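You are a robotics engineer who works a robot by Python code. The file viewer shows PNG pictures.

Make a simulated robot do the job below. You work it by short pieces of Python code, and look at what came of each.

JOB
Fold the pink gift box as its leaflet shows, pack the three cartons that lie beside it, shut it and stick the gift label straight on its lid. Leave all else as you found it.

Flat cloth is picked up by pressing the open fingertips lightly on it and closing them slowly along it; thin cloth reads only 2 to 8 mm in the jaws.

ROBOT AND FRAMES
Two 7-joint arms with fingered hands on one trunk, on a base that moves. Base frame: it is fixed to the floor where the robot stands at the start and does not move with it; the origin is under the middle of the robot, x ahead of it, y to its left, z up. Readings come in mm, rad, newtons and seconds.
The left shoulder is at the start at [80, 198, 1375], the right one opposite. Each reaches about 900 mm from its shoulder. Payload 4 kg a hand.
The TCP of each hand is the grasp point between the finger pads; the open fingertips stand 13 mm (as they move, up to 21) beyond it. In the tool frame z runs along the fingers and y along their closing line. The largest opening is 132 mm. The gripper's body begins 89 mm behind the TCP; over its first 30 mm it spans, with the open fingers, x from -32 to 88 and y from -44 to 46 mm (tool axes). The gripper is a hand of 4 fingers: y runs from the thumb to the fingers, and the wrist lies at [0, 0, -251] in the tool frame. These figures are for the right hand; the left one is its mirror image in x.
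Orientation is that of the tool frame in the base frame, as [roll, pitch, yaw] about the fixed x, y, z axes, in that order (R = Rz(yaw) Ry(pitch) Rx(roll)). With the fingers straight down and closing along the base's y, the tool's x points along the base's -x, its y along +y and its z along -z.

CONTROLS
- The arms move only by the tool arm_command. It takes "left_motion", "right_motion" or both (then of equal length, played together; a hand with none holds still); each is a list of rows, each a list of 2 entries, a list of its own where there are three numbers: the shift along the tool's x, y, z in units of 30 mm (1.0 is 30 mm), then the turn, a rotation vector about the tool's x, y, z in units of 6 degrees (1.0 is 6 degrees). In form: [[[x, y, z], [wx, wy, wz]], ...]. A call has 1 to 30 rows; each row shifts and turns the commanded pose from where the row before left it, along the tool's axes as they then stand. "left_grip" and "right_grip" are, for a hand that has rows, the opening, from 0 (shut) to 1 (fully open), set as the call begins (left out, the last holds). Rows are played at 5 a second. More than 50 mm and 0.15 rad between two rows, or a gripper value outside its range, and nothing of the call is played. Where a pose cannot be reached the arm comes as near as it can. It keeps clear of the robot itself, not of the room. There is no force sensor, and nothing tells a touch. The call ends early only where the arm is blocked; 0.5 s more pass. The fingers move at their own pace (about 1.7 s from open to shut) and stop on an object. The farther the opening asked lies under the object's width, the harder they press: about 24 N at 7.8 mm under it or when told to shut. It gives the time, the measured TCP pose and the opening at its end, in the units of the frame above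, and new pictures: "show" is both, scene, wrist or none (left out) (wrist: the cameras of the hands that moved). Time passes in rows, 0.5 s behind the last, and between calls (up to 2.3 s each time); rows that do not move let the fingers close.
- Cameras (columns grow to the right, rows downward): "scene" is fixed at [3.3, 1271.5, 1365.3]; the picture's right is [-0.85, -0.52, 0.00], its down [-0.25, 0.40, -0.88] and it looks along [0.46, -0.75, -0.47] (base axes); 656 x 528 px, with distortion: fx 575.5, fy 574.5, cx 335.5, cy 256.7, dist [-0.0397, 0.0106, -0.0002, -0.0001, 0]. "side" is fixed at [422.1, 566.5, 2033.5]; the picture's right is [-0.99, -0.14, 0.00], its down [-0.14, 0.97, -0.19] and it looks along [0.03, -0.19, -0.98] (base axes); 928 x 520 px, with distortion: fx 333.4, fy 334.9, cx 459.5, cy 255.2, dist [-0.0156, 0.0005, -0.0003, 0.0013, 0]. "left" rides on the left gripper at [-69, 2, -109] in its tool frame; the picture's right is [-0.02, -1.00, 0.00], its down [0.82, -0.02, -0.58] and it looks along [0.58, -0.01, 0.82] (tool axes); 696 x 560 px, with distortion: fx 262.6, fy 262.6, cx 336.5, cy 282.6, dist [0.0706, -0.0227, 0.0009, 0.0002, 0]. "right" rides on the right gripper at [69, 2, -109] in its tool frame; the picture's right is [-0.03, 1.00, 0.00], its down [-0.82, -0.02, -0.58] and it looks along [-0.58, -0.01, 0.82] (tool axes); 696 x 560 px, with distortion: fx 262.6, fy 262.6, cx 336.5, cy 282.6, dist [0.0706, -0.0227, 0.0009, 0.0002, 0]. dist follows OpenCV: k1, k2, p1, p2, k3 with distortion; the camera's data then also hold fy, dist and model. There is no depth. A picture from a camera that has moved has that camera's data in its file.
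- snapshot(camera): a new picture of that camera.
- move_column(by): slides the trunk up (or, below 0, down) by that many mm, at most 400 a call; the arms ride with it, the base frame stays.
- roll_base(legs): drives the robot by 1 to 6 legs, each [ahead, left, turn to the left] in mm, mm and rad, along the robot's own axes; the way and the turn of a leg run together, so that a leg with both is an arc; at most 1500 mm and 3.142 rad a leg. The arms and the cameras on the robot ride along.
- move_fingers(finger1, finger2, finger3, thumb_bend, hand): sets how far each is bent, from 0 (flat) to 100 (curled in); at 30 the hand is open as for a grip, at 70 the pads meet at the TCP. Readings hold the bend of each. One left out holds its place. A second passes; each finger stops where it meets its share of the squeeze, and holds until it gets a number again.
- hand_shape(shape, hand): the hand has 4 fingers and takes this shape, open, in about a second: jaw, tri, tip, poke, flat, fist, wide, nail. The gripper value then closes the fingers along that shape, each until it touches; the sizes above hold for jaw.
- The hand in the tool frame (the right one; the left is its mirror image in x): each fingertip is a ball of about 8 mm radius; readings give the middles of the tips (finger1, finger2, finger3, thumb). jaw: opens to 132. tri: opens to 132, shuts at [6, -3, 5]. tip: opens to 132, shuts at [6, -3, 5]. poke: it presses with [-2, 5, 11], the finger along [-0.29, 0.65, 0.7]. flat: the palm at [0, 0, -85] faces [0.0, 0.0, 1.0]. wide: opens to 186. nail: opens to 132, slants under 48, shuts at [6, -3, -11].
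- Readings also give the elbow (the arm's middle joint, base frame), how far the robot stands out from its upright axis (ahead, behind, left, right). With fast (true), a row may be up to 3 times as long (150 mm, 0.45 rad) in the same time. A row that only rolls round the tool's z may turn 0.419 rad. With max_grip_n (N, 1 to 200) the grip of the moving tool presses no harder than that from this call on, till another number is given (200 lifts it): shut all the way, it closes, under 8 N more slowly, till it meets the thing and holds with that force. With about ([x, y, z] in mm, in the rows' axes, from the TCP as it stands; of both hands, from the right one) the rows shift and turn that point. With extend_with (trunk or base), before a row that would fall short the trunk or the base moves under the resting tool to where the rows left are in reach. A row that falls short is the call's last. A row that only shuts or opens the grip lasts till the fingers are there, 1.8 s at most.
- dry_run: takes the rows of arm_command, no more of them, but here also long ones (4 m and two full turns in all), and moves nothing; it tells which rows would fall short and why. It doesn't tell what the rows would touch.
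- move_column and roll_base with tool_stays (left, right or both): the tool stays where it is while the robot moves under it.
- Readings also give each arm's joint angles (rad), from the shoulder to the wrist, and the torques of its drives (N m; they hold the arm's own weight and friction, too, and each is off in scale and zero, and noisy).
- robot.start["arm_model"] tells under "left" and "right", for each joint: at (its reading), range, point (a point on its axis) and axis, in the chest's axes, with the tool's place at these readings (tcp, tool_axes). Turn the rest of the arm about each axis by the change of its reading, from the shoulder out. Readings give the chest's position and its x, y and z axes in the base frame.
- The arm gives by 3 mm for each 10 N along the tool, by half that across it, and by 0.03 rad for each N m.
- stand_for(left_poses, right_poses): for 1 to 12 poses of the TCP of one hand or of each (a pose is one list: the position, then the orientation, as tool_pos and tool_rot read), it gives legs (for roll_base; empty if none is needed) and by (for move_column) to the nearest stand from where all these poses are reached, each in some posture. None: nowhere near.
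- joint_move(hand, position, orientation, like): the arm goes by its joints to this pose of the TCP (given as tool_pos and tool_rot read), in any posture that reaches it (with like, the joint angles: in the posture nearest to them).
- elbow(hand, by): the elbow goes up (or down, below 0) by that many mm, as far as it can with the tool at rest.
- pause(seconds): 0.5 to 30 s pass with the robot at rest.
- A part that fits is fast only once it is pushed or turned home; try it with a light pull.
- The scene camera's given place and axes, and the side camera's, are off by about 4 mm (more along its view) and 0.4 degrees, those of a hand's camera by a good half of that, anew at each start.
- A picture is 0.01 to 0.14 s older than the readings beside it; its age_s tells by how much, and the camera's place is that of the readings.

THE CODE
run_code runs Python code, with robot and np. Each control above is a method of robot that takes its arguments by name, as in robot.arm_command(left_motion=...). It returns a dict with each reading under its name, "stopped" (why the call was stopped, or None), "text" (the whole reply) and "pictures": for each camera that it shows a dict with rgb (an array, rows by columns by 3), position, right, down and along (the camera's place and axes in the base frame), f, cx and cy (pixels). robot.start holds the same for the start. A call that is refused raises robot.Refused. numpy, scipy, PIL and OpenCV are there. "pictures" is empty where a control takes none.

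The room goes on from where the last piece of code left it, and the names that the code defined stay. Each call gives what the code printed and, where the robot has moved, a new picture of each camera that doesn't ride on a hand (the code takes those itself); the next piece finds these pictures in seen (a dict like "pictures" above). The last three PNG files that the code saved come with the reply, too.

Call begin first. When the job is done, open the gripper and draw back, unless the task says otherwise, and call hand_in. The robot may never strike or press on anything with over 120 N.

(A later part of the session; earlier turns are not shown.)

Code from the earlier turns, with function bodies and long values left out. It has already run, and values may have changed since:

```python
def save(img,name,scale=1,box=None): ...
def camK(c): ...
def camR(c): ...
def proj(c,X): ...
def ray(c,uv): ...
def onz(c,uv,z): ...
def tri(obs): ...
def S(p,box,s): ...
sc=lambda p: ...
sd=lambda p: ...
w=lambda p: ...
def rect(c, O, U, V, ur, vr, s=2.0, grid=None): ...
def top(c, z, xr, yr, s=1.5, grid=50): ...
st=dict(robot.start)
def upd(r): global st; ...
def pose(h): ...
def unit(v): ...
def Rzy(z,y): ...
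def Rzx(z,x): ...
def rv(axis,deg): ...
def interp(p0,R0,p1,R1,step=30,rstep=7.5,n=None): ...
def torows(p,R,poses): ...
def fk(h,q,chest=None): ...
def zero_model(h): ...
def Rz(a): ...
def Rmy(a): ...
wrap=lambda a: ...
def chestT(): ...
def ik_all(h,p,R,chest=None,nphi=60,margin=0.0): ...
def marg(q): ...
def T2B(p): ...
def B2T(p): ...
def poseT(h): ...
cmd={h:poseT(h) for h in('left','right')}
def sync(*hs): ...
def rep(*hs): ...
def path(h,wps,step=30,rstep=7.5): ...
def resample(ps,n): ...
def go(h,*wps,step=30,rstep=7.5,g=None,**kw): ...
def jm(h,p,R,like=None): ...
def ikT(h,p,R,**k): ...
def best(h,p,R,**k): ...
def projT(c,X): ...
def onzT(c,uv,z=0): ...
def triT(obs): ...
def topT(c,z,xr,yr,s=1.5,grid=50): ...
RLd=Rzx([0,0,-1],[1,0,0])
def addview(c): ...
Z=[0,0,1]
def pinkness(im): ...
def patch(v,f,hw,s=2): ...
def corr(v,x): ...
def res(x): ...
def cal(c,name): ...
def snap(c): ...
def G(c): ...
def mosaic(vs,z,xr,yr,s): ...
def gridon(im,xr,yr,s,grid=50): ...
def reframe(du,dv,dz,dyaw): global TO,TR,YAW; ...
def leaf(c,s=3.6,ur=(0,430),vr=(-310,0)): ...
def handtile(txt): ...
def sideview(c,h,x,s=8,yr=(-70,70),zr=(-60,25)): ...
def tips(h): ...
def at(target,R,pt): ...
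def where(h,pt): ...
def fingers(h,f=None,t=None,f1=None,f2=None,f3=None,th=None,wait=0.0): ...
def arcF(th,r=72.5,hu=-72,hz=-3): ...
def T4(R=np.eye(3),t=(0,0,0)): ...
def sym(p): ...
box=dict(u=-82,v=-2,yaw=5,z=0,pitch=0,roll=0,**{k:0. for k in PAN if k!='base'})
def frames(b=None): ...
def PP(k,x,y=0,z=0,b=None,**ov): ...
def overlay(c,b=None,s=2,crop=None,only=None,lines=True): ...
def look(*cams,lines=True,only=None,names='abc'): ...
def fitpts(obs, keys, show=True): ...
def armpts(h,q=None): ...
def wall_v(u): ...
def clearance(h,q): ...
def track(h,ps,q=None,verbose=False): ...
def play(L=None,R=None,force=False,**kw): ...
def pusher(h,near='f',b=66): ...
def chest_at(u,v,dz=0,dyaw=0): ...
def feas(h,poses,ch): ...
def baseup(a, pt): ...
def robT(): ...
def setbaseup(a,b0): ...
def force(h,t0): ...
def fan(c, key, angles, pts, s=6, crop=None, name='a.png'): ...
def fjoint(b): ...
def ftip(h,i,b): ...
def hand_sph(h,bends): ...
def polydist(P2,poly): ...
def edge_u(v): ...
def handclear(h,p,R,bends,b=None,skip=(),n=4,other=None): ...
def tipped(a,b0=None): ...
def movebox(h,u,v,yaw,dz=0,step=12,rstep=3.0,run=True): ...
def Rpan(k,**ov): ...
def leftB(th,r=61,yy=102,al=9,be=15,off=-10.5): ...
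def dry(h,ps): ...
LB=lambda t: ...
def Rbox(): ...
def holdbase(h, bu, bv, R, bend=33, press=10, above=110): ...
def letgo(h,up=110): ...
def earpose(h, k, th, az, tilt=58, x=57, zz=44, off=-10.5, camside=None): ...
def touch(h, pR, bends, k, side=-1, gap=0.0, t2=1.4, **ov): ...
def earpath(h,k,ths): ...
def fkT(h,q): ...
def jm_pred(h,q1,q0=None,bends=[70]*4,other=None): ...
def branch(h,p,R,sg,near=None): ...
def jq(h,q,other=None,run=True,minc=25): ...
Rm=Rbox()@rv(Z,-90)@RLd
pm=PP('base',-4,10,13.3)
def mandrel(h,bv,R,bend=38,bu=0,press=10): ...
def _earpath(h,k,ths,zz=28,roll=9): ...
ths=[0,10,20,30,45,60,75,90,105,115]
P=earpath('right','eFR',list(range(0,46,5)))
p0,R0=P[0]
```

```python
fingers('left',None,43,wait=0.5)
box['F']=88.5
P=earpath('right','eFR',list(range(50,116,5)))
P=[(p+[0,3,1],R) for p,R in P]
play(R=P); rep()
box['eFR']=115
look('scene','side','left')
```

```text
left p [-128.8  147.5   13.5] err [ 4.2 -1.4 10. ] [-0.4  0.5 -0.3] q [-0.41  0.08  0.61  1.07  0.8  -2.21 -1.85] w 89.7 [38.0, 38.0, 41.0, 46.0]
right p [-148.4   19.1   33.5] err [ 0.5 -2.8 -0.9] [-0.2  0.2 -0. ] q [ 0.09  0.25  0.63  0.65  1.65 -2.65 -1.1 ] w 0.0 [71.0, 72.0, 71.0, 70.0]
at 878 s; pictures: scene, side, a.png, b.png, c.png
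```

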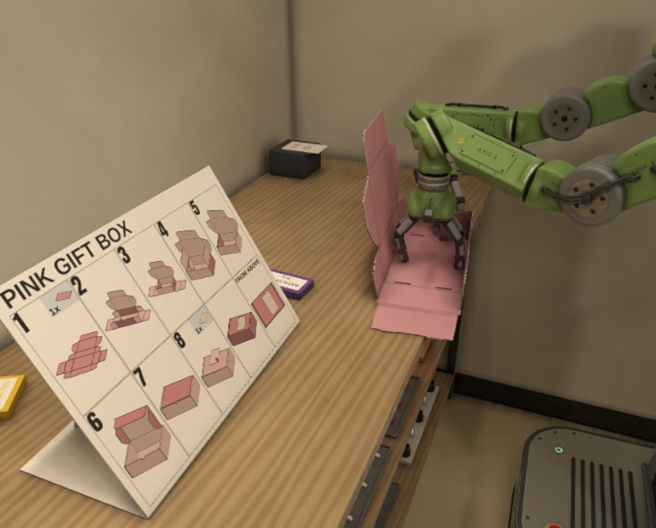

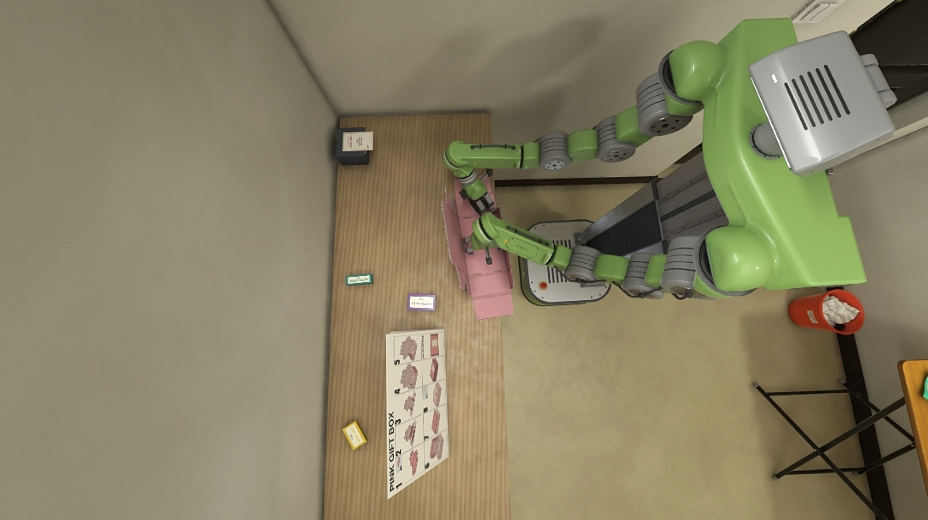

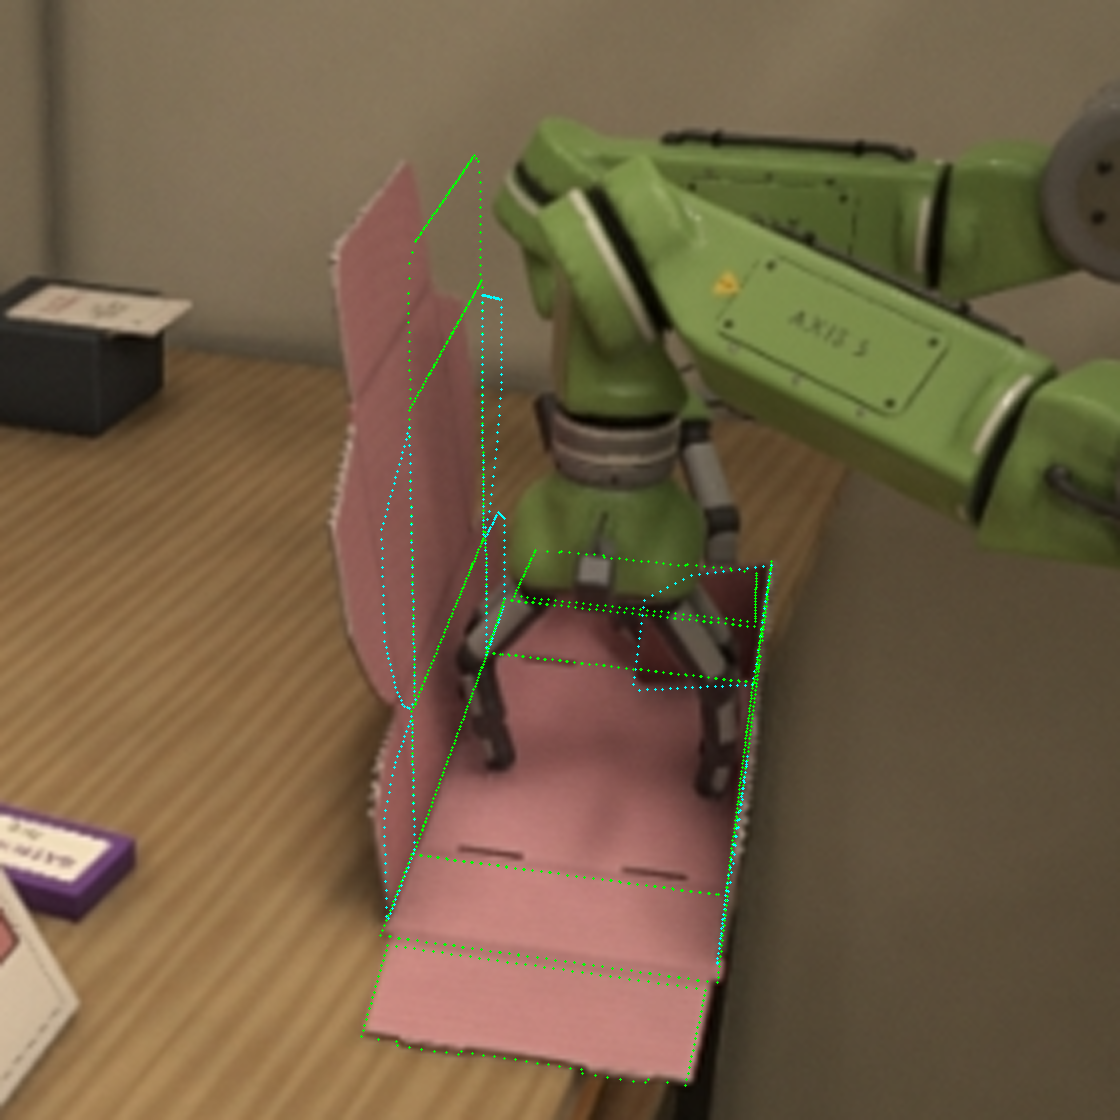

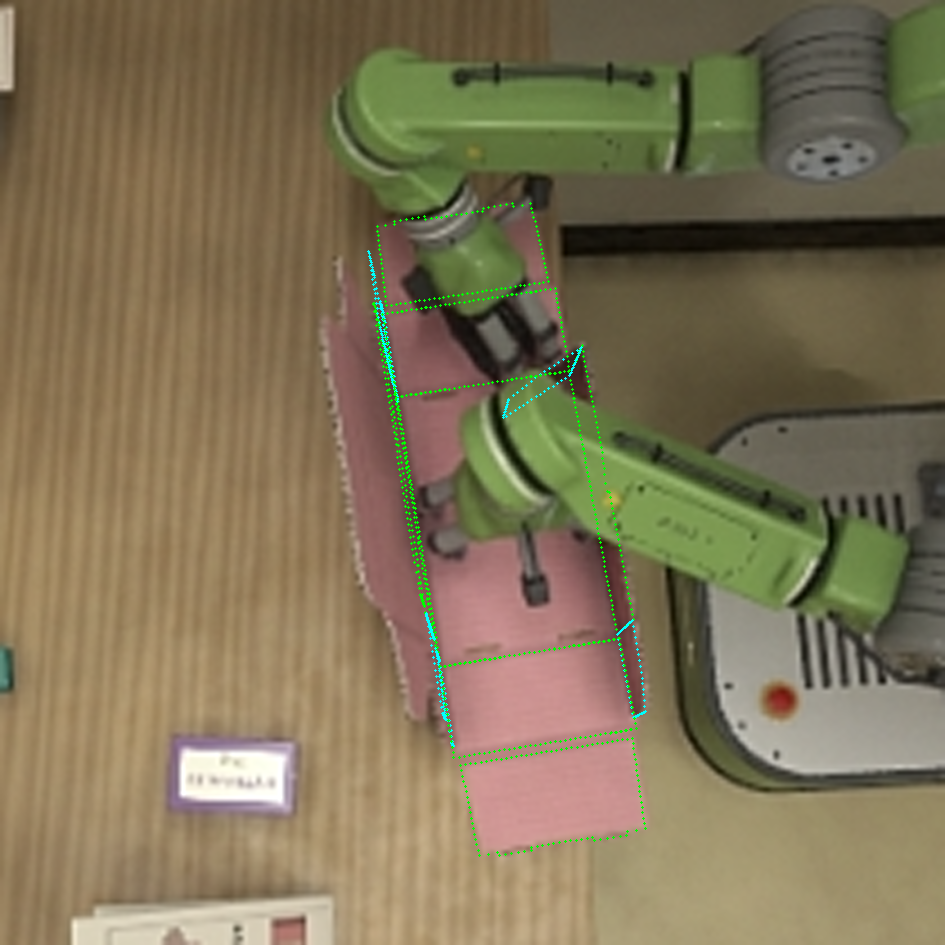

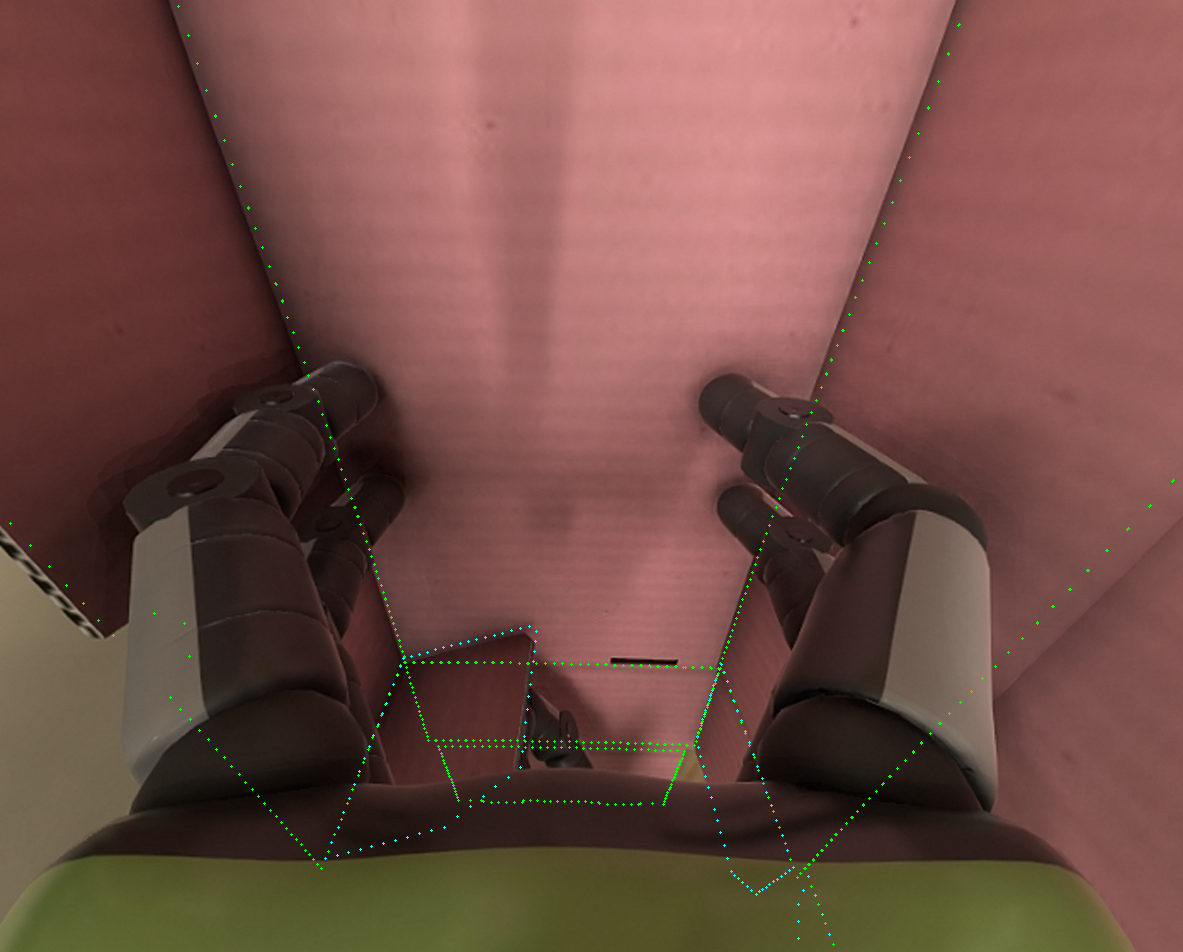

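```python
P=earpath('right','eFR',[117]); play(R=[(p+[0,3,1],R) for p,R in P])
upd(robot.pause(seconds=25))
P=earpath('right','eFR',[110,100,90,80,70]); play(R=[(p+[0,3,1],R) for p,R in P]); rep()
box['eFR']=90; box['B']=79.5
c=snap('left'); fan(c,'eFR',[80,85,90,95,100],[('eFR',66,-1.5),('eFR',70,-30)],s=6,name='b.png')
look('scene')
```

```text
left p [-129.   147.3   13.5] err [ 4.  -1.6 10. ] [-0.3  0.5 -0.3] q [-0.41  0.08  0.61  1.07  0.8  -2.21 -1.85] w 89.7 [38.0, 38.0, 41.0, 46.0]
right p [-160.8  -18.9   34.3] err [-0.5 -1.9  0.3] [-0.   0.2  0.1] q [ 0.25  0.03  0.76  0.8   1.68 -2.56 -1.03] w 0.0 [71.0, 72.0, 71.0, 70.0]
at 905 s; pictures: scene, side, b.png, a.png
```

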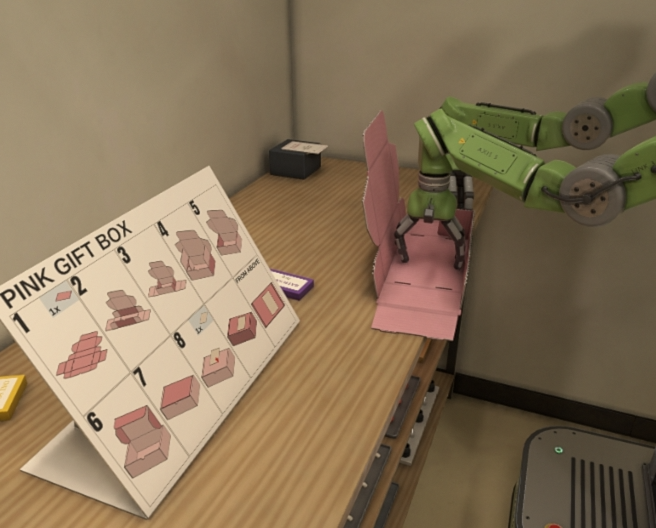

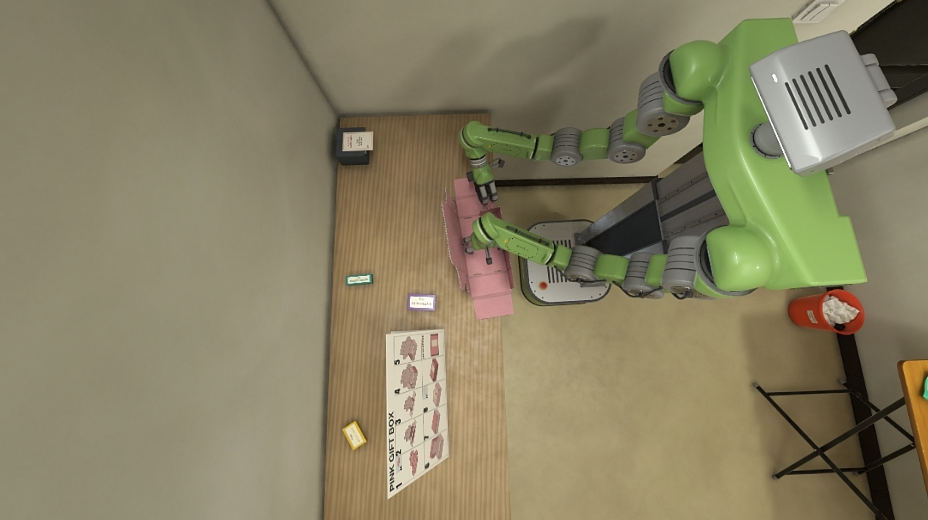

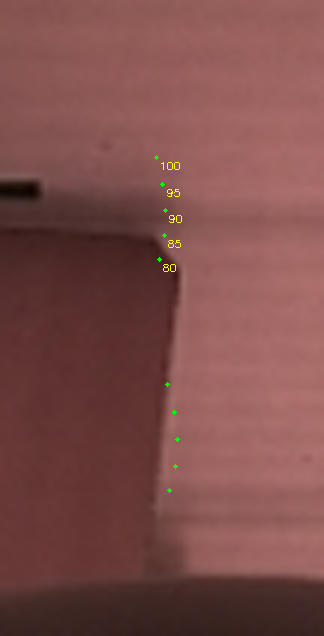

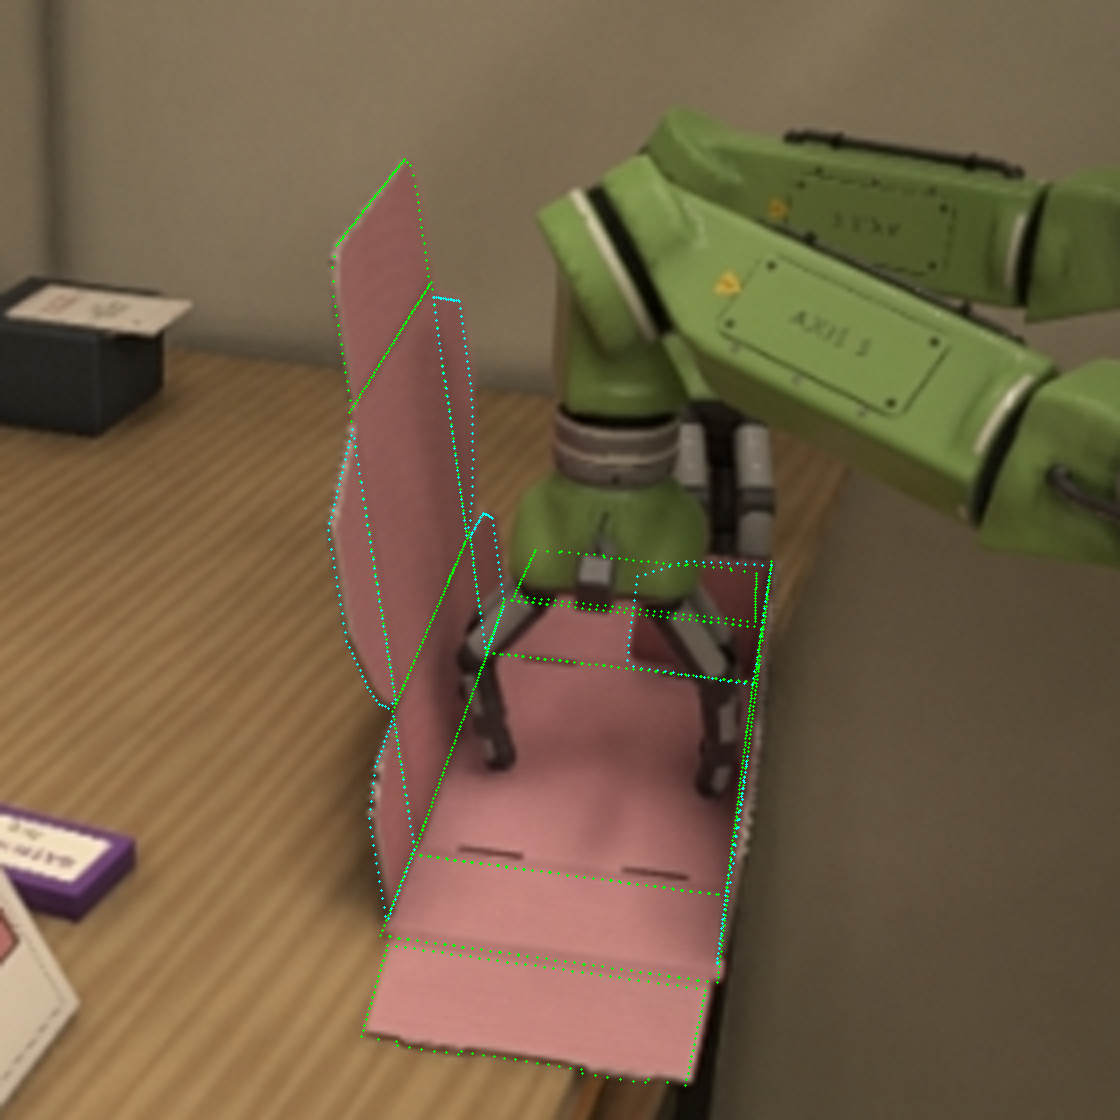

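```python
off=np.array([0,3,1.])
P=earpath('right','eFR',[80,90,100,110,118,124]); 
print(handclear('right',P[-1][0]+off,P[-1][1],[70]*4,b=dict(box,eFR=124),other=(*poseT('left'),[38]*4),n=4))
play(R=[(p+off,R) for p,R in P])
upd(robot.pause(seconds=15))
P=earpath('right','eFR',[110,100,90,80,70]); play(R=[(p+off,R) for p,R in P]); rep()
c=snap('left'); fan(c,'eFR',[80,85,90,95,100],[('eFR',66,-1.5),('eFR',70,-30)],s=6,name='b.png')
box['eFR']=90
ths=[0,10,20,30,45,60,75,90,105,115,124]
for t,pR in zip(ths,earpath('right','eBR',ths)):
    b=dict(box,eBR=t); print(t,pR[0].round(),handclear('right',*pR,[70]*4,b=b,other=(*poseT('left'),[38]*4),n=3))
print(feas('right',earpath('right','eBR',ths),chestT()))
```

```text
[(-3, 'eFR', 'f0l2'), (16, 'F', 'f0l1'), (17, 'base', 'f2l2'), (17, 'oR', 'f3l2')]
left p [-129.   147.2   13.5] err [ 4.  -1.7 10. ] [-0.3  0.5 -0.3] q [-0.41  0.08  0.61  1.07  0.8  -2.21 -1.85] w 89.7 [38.0, 38.0, 41.0, 46.0]
right p [-159.8  -21.    33.6] err [ 0.5 -3.9 -0.4] [-0.2  0.1  0.1] q [ 0.26  0.02  0.78  0.78  1.67 -2.55 -1.04] w 0.0 [71.0, 72.0, 71.0, 70.0]
0 [ -5. -22.  29.] [(-1, 'eBR', 'f0l1'), (9, 'table', 'f2l2'), (15, 'oR', 'f3l2')]
10 [-14. -25.  30.] [(-1, 'eBR', 'f0l1'), (10, 'table', 'f2l2'), (13, 'oR', 'f3l2')]
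20 [-24. -27.  32.] [(-1, 'eBR', 'f0l1'), (11, 'table', 'f2l2'), (13, 'sR', 'f3l2')]
30 [-34. -27.  34.] [(-1, 'eBR', 'f0l1'), (12, 'table', 'f2l2'), (15, 'iR', 'f3l1')]
45 [-49. -23.  36.] [(-1, 'eBR', 'f0l2'), (13, 'iR', 'f2l1'), (13, 'oR', 'f2l2')]
60 [-62. -17.  38.] [(-1, 'eBR', 'f0l2'), (15, 'oR', 'f2l2'), (15, 'sR', 'f2l2')]
75 [-73.  -7.  40.] [(-1, 'eBR', 'f0l2'), (18, 'oR', 'f2l2'), (19, 'sR', 'f2l1')]
90 [-81.   5.  41.] [(-1, 'eBR', 'f0l2'), (19, 'oR', 'f3l2'), (21, 'table', 'f2l2')]
105 [-85.  19.  41.] [(-1, 'eBR', 'tip0'), (12, 'eFR', 'f3l2'), (19, 'oR', 'f3l2')]
115 [-85.  29.  41.] [(-1, 'eBR', 'tip0'), (6, 'eFR', 'f3l2'), (19, 'oR', 'f2l2')]
124 [-84.  38.  41.] [(-1, 'eBR', 'tip0'), (2, 'eFR', 'f3l1'), (17, 'B', 'tip1')]
[None, (0.31, 107), (0.36, 105), (0.51, 104), (0.66, 103), (0.84, 105), (0.85, 107), (1.02, 108), (0.95, 108), (0.88, 108), (0.88, 108)]
at 923 s; pictures: scene, side, b.png
```

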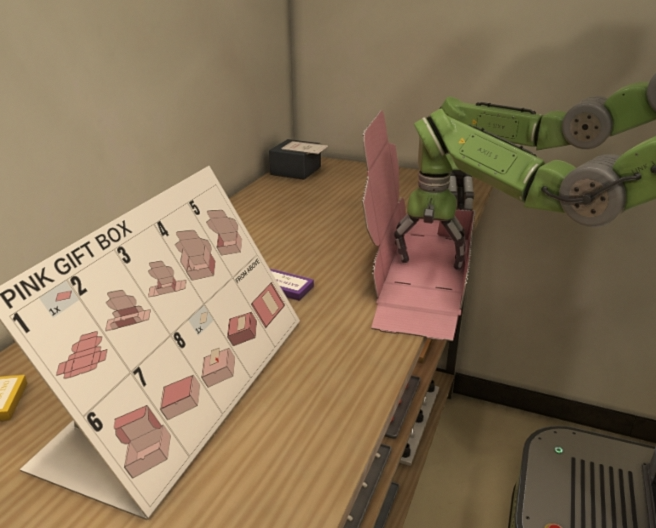

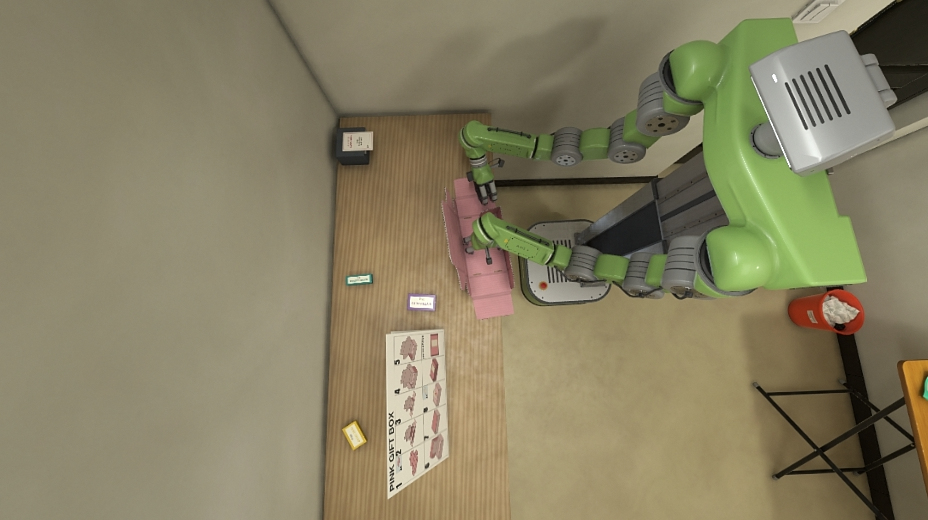

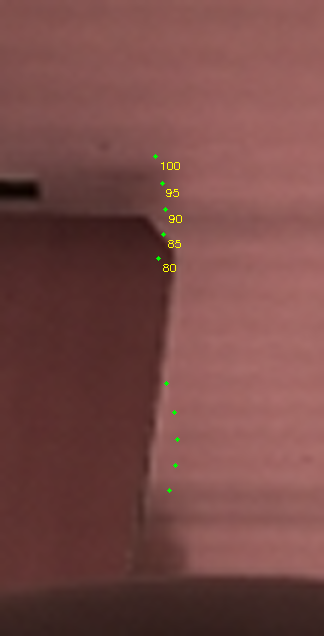

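```python
box['eFR']=88.5
# right hand back out
p,R=cmd['right']; go('right',(p+Rbox()@np.array([0,-60,50]),R),step=20)
p,R=cmd['left']; go('left',(p+[0,0,18],R),step=5); fingers('left',43,43,wait=0.5); sync('left')
r=upd(robot.move_column(by=-70,tool_stays='both')); print(r['stopped']); rep(); sync(); print(robT())
print({k:v for k,v in st.items() if 'stand' in k or 'out' in k})
b=dict(box,B=82)
P=earpath('right','eBR',[0,10,20]); p0,R0=P[0]
pre=(p0+Rbox()@np.array([18,0,0]),R0)
w1=(PP('base',-10,-255,75),Rbox()@Rzx([0,.73,-.68],[-1,0,0]))
w2=(PP('base',140,-255,60),R0)
print(feas('right',[w1,w2,pre]+P,chestT()))
ps=path('right',[w1,w2,pre],20,7.5)
print([handclear('right',*x,[70]*4,n=1)[0] for x in ps])
print(track('right',ps))
```

```text
None
left p [-133.4  148.3   22.6] err [1.  0.7 0.2] [0. 0. 0.] q [-0.41  0.09  0.56  1.17  0.85 -2.31 -1.78] w 90.5 [43.0, 43.0, 43.0, 42.0]
right p [-153.3  -80.3   84. ] err [ 0.9 -3.6  0. ] [-0.2 -0.1  0.1] q [ 0.37  0.03  1.08  0.48  1.81 -2.76 -0.96] w 0.0 [71.0, 72.0, 71.0, 70.0]
(array([-627.8,  133.3]), np.float64(0.1), -59.200000000000045)
{'stands out': [591.0, 275.0, 286.0, 429.0], 'left hand out of reach, approached as far as the arm can': 'row 2 (row 2: joint 3, 6 at its end (1 is at the shoulder); short by 18.0 mm and 0.0 rad)', "left joints allow a turn about the tool's z of": [1.222, -5.061], "right joints allow a turn about the tool's z of": [4.189, -2.094], 'right hand out of reach, approached as far as the arm can': 'row 1'}
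[(0.3, 62), None, None, None, (0.25, 107), (0.49, 105)]
[(62, 'iR', 'f3l2'), (59, 'iR', 'f3l2'), (55, 'iR', 'f3l2'), (53, 'iR', 'f2l2'), (51, 'iR', 'f2l2'), (49, 'iR', 'f2l2'), (49, 'iR', 'f2l2'), (46, 'table', 'f2l2'), (44, 'table', 'f2l2'), (42, 'table', 'f2l2'), (40, 'table', 'f2l2'), (34, 'table', 'f2l2'), (28, 'table', 'f2l2'), (21, 'table', 'f2l2'), (15, 'table', 'f2l2'), (9, 'table', 'f2l2')]
({'side': 62, 'back': 388, 'table': 147, 'leaf': 656, 'noik': 15}, array([ 0.41,  0.75,  0.4 ,  0.16,  1.45, -2.16, -1.29]))
at 929 s; pictures: scene, side
```

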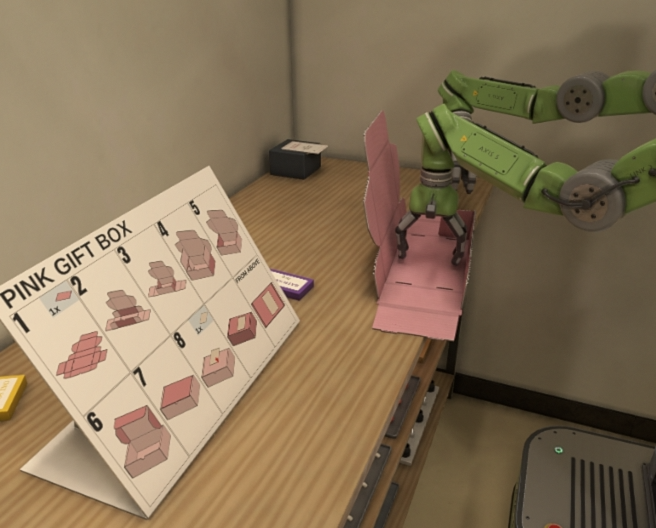

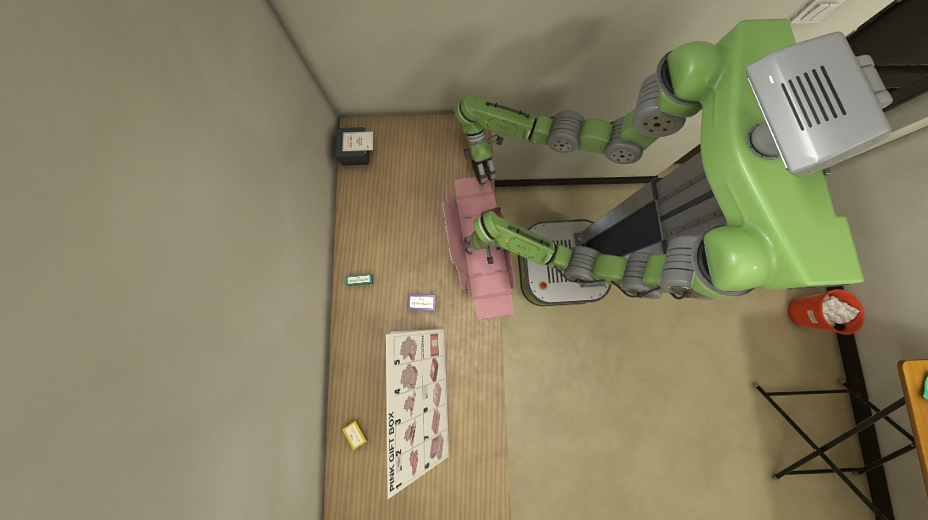

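```python
ths=[0,10,20,30,45,60,75,90,105,115,124]
box['B']=81
w2=(PP('base',135,-225,55),R0)
for u in (-568,-548,-528):
  for dz in (-60,-120):
    ch=chest_at(u,133,dz)
    print(u,dz,feas('right',[cmd['right'],w1,w2,pre]+earpath('right','eBR',[0,45,90,124]),ch),feas('left',[cmd['left']],ch))
ps=path('right',[w1,w2,pre],15,7.5)
print([handclear('right',*x,[70]*4,n=1)[0] for x in ps])
```

```text
-568 -60 [(0.16, 122), (0.24, 62), (0.43, 111), (0.48, 108), (0.64, 108), (0.69, 103), (0.89, 107), (0.81, 106)] [(0.65, 160)]
-568 -120 [None, (0.1, 62), (0.38, 111), (0.49, 108), (0.47, 108), (0.61, 103), (0.76, 107), (0.73, 106)] [(0.37, 160)]
-548 -60 [(0.13, 122), (0.25, 62), (0.53, 111), (0.64, 108), (0.57, 108), (0.67, 103), (0.87, 107), (0.76, 106)] [(0.6, 160)]
-548 -120 [None, (0.06, 62), (0.36, 111), (0.48, 108), (0.46, 108), (0.55, 103), (0.73, 107), (0.67, 106)] [(0.37, 159)]
-528 -60 [(0.08, 122), (0.23, 62), (0.45, 111), (0.57, 108), (0.54, 108), (0.64, 103), (0.82, 107), (0.71, 106)] [(0.56, 160)]
-528 -120 [None, None, (0.34, 111), (0.46, 108), (0.44, 108), (0.48, 103), (0.71, 107), (0.61, 106)] [(0.37, 159)]
[(63, 'iR', 'f3l2'), (60, 'iR', 'f3l2'), (58, 'iR', 'f3l2'), (55, 'iR', 'f3l2'), (53, 'iR', 'f2l2'), (51, 'iR', 'f2l2'), (48, 'iR', 'f2l2'), (46, 'iR', 'f2l2'), (42, 'eBR', 'tip1'), (40, 'eBR', 'tip1'), (34, 'eBR', 'tip0'), (30, 'eBR', 'tip0'), (31, 'eBR', 'tip0'), (35, 'table', 'f2l2'), (29, 'eBR', 'tip0'), (22, 'table', 'f2l2'), (15, 'table', 'f2l2'), (9, 'table', 'f2l2')]
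at 929 s; pictures: none, as the robot has not moved
```

```python
r=upd(robot.roll_base(legs=[[65,0,0]],tool_stays='both')); print(r['stopped']); rep(); sync(); print(robT())
p=PP('base',0,10,0); go('left',(p+[0,0,18],Rm),step=8); go('left',(p+[0,0,3.5],Rm),step=3); rep('left')
P=earpath('right','eBR',[0]); p0,R0=P[0]; pre=(p0+Rbox()@np.array([16,0,4]),R0)
go('right',w1,w2,pre,step=20); rep()
look('scene','side','right')
```

```text
None
left p [-133.9  146.8   23.6] err [-0.5 -1.5  1. ] [ 0.  -0.1  0. ] q [-0.48 -0.16  0.69  1.34  0.91 -2.39 -1.66] w 90.5 [43.0, 43.0, 43.0, 42.0]
right p [-155.6  -80.3   84.4] err [-2.3  0.1  0.4] [0. 0. 0.] q [ 0.43 -0.32  1.4   0.51  1.86 -2.85 -0.94] w 0.0 [71.0, 72.0, 71.0, 70.0]
(array([-561.1,  134.5]), np.float64(-0.0), -59.40000000000009)
left p [-131.2  148.4   13.3] err [ 1.9 -0.6  9.8] [-0.3  0.3 -0.3] q [-0.47 -0.13  0.65  1.32  0.87 -2.34 -1.71] w 91.4 [42.0, 42.0, 43.0, 43.0]
left p [-128.8  149.4   16.2] err [ 4.2  0.5 12.7] [-0.3 -0.2 -0.1] q [-0.47 -0.14  0.66  1.34  0.88 -2.35 -1.7 ] w 90.8 [42.0, 42.0, 43.0, 42.0]
right p [  9.1 -19.6  33.6] err [-0.4  1.1  0.4] [ 0.  -0.   0.1] q [ 0.27  0.46  0.56  0.36  1.47 -2.09 -1.09] w 0.0 [71.0, 72.0, 71.0, 70.0]
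at 936 s; pictures: scene, side, a.png, b.png, c.png
```

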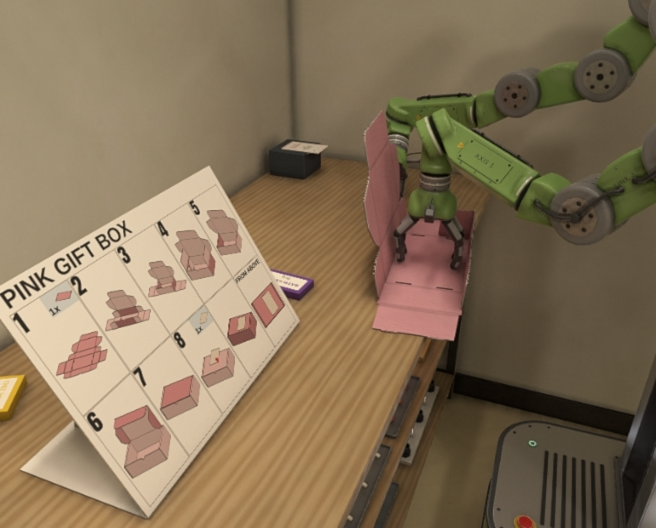

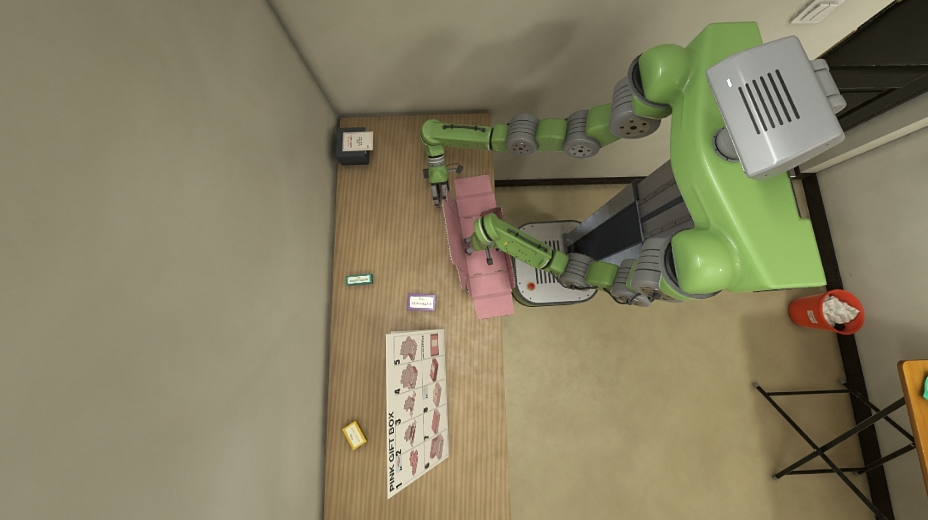

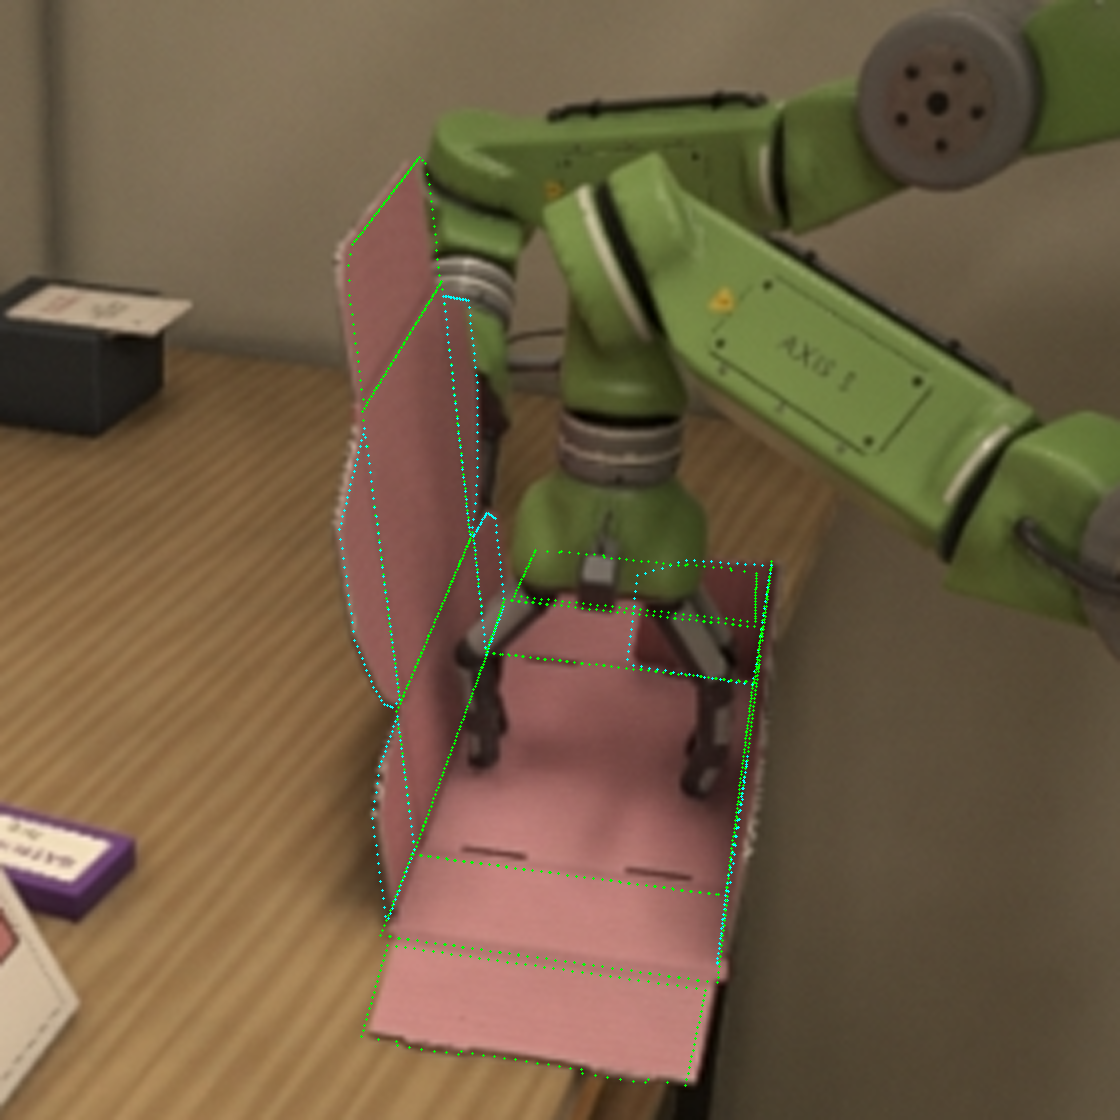

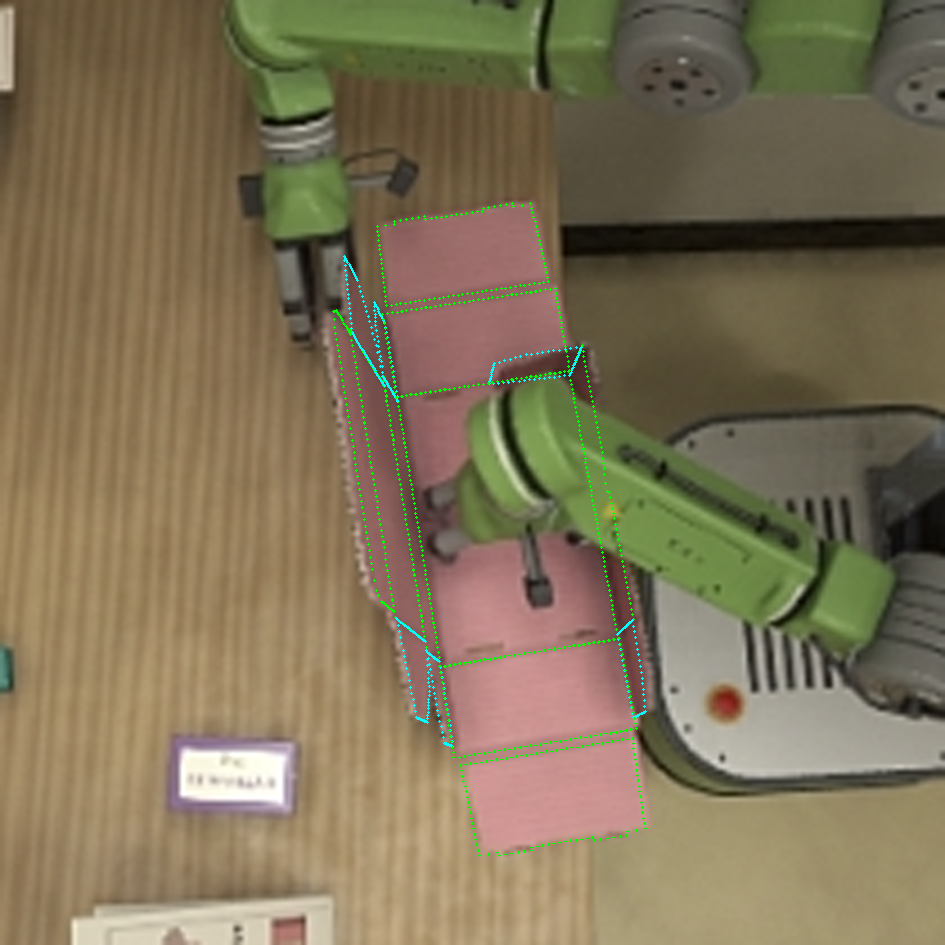

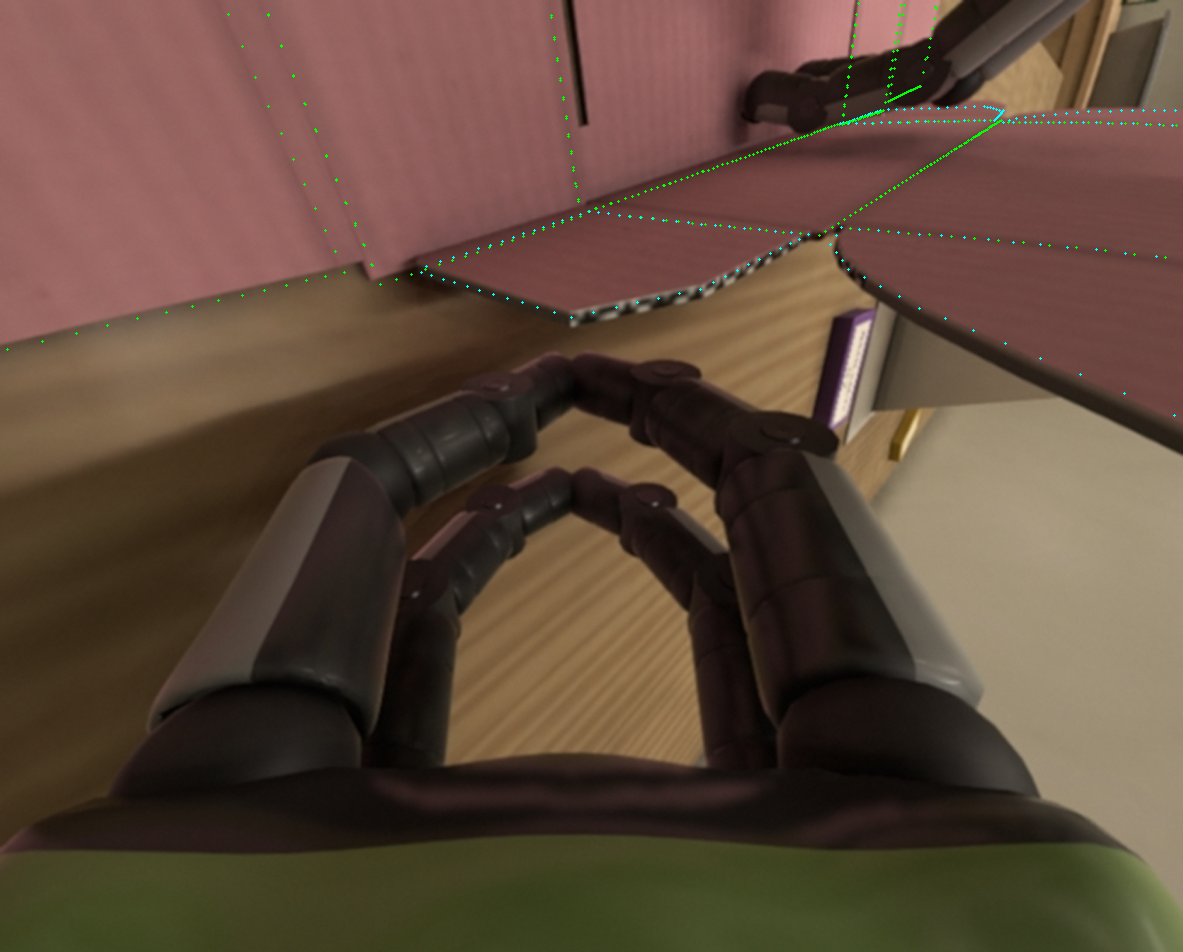

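```python
box['B']=83
P=earpath('right','eBR',list(range(0,61,5)))
P=[(p+[0,0,2],R) for p,R in P]
play(R=P); rep(); box['eBR']=60
look('scene','side','left')
```

```text
left p [-130.9  148.3   14.1] err [ 2.2 -0.6 10.6] [-0.3 -0.3 -0. ] q [-0.47 -0.14  0.66  1.34  0.87 -2.34 -1.7 ] w 90.8 [43.0, 43.0, 42.0, 42.0]
right p [-64.  -16.8  38.6] err [0.3 0.  0.5] [0.2 0.4 0.2] q [ 0.37 -0.23  1.02  0.7   1.58 -2.04 -0.96] w 0.0 [71.0, 71.0, 71.0, 70.0]
at 940 s; pictures: scene, side, a.png, b.png, c.png
```

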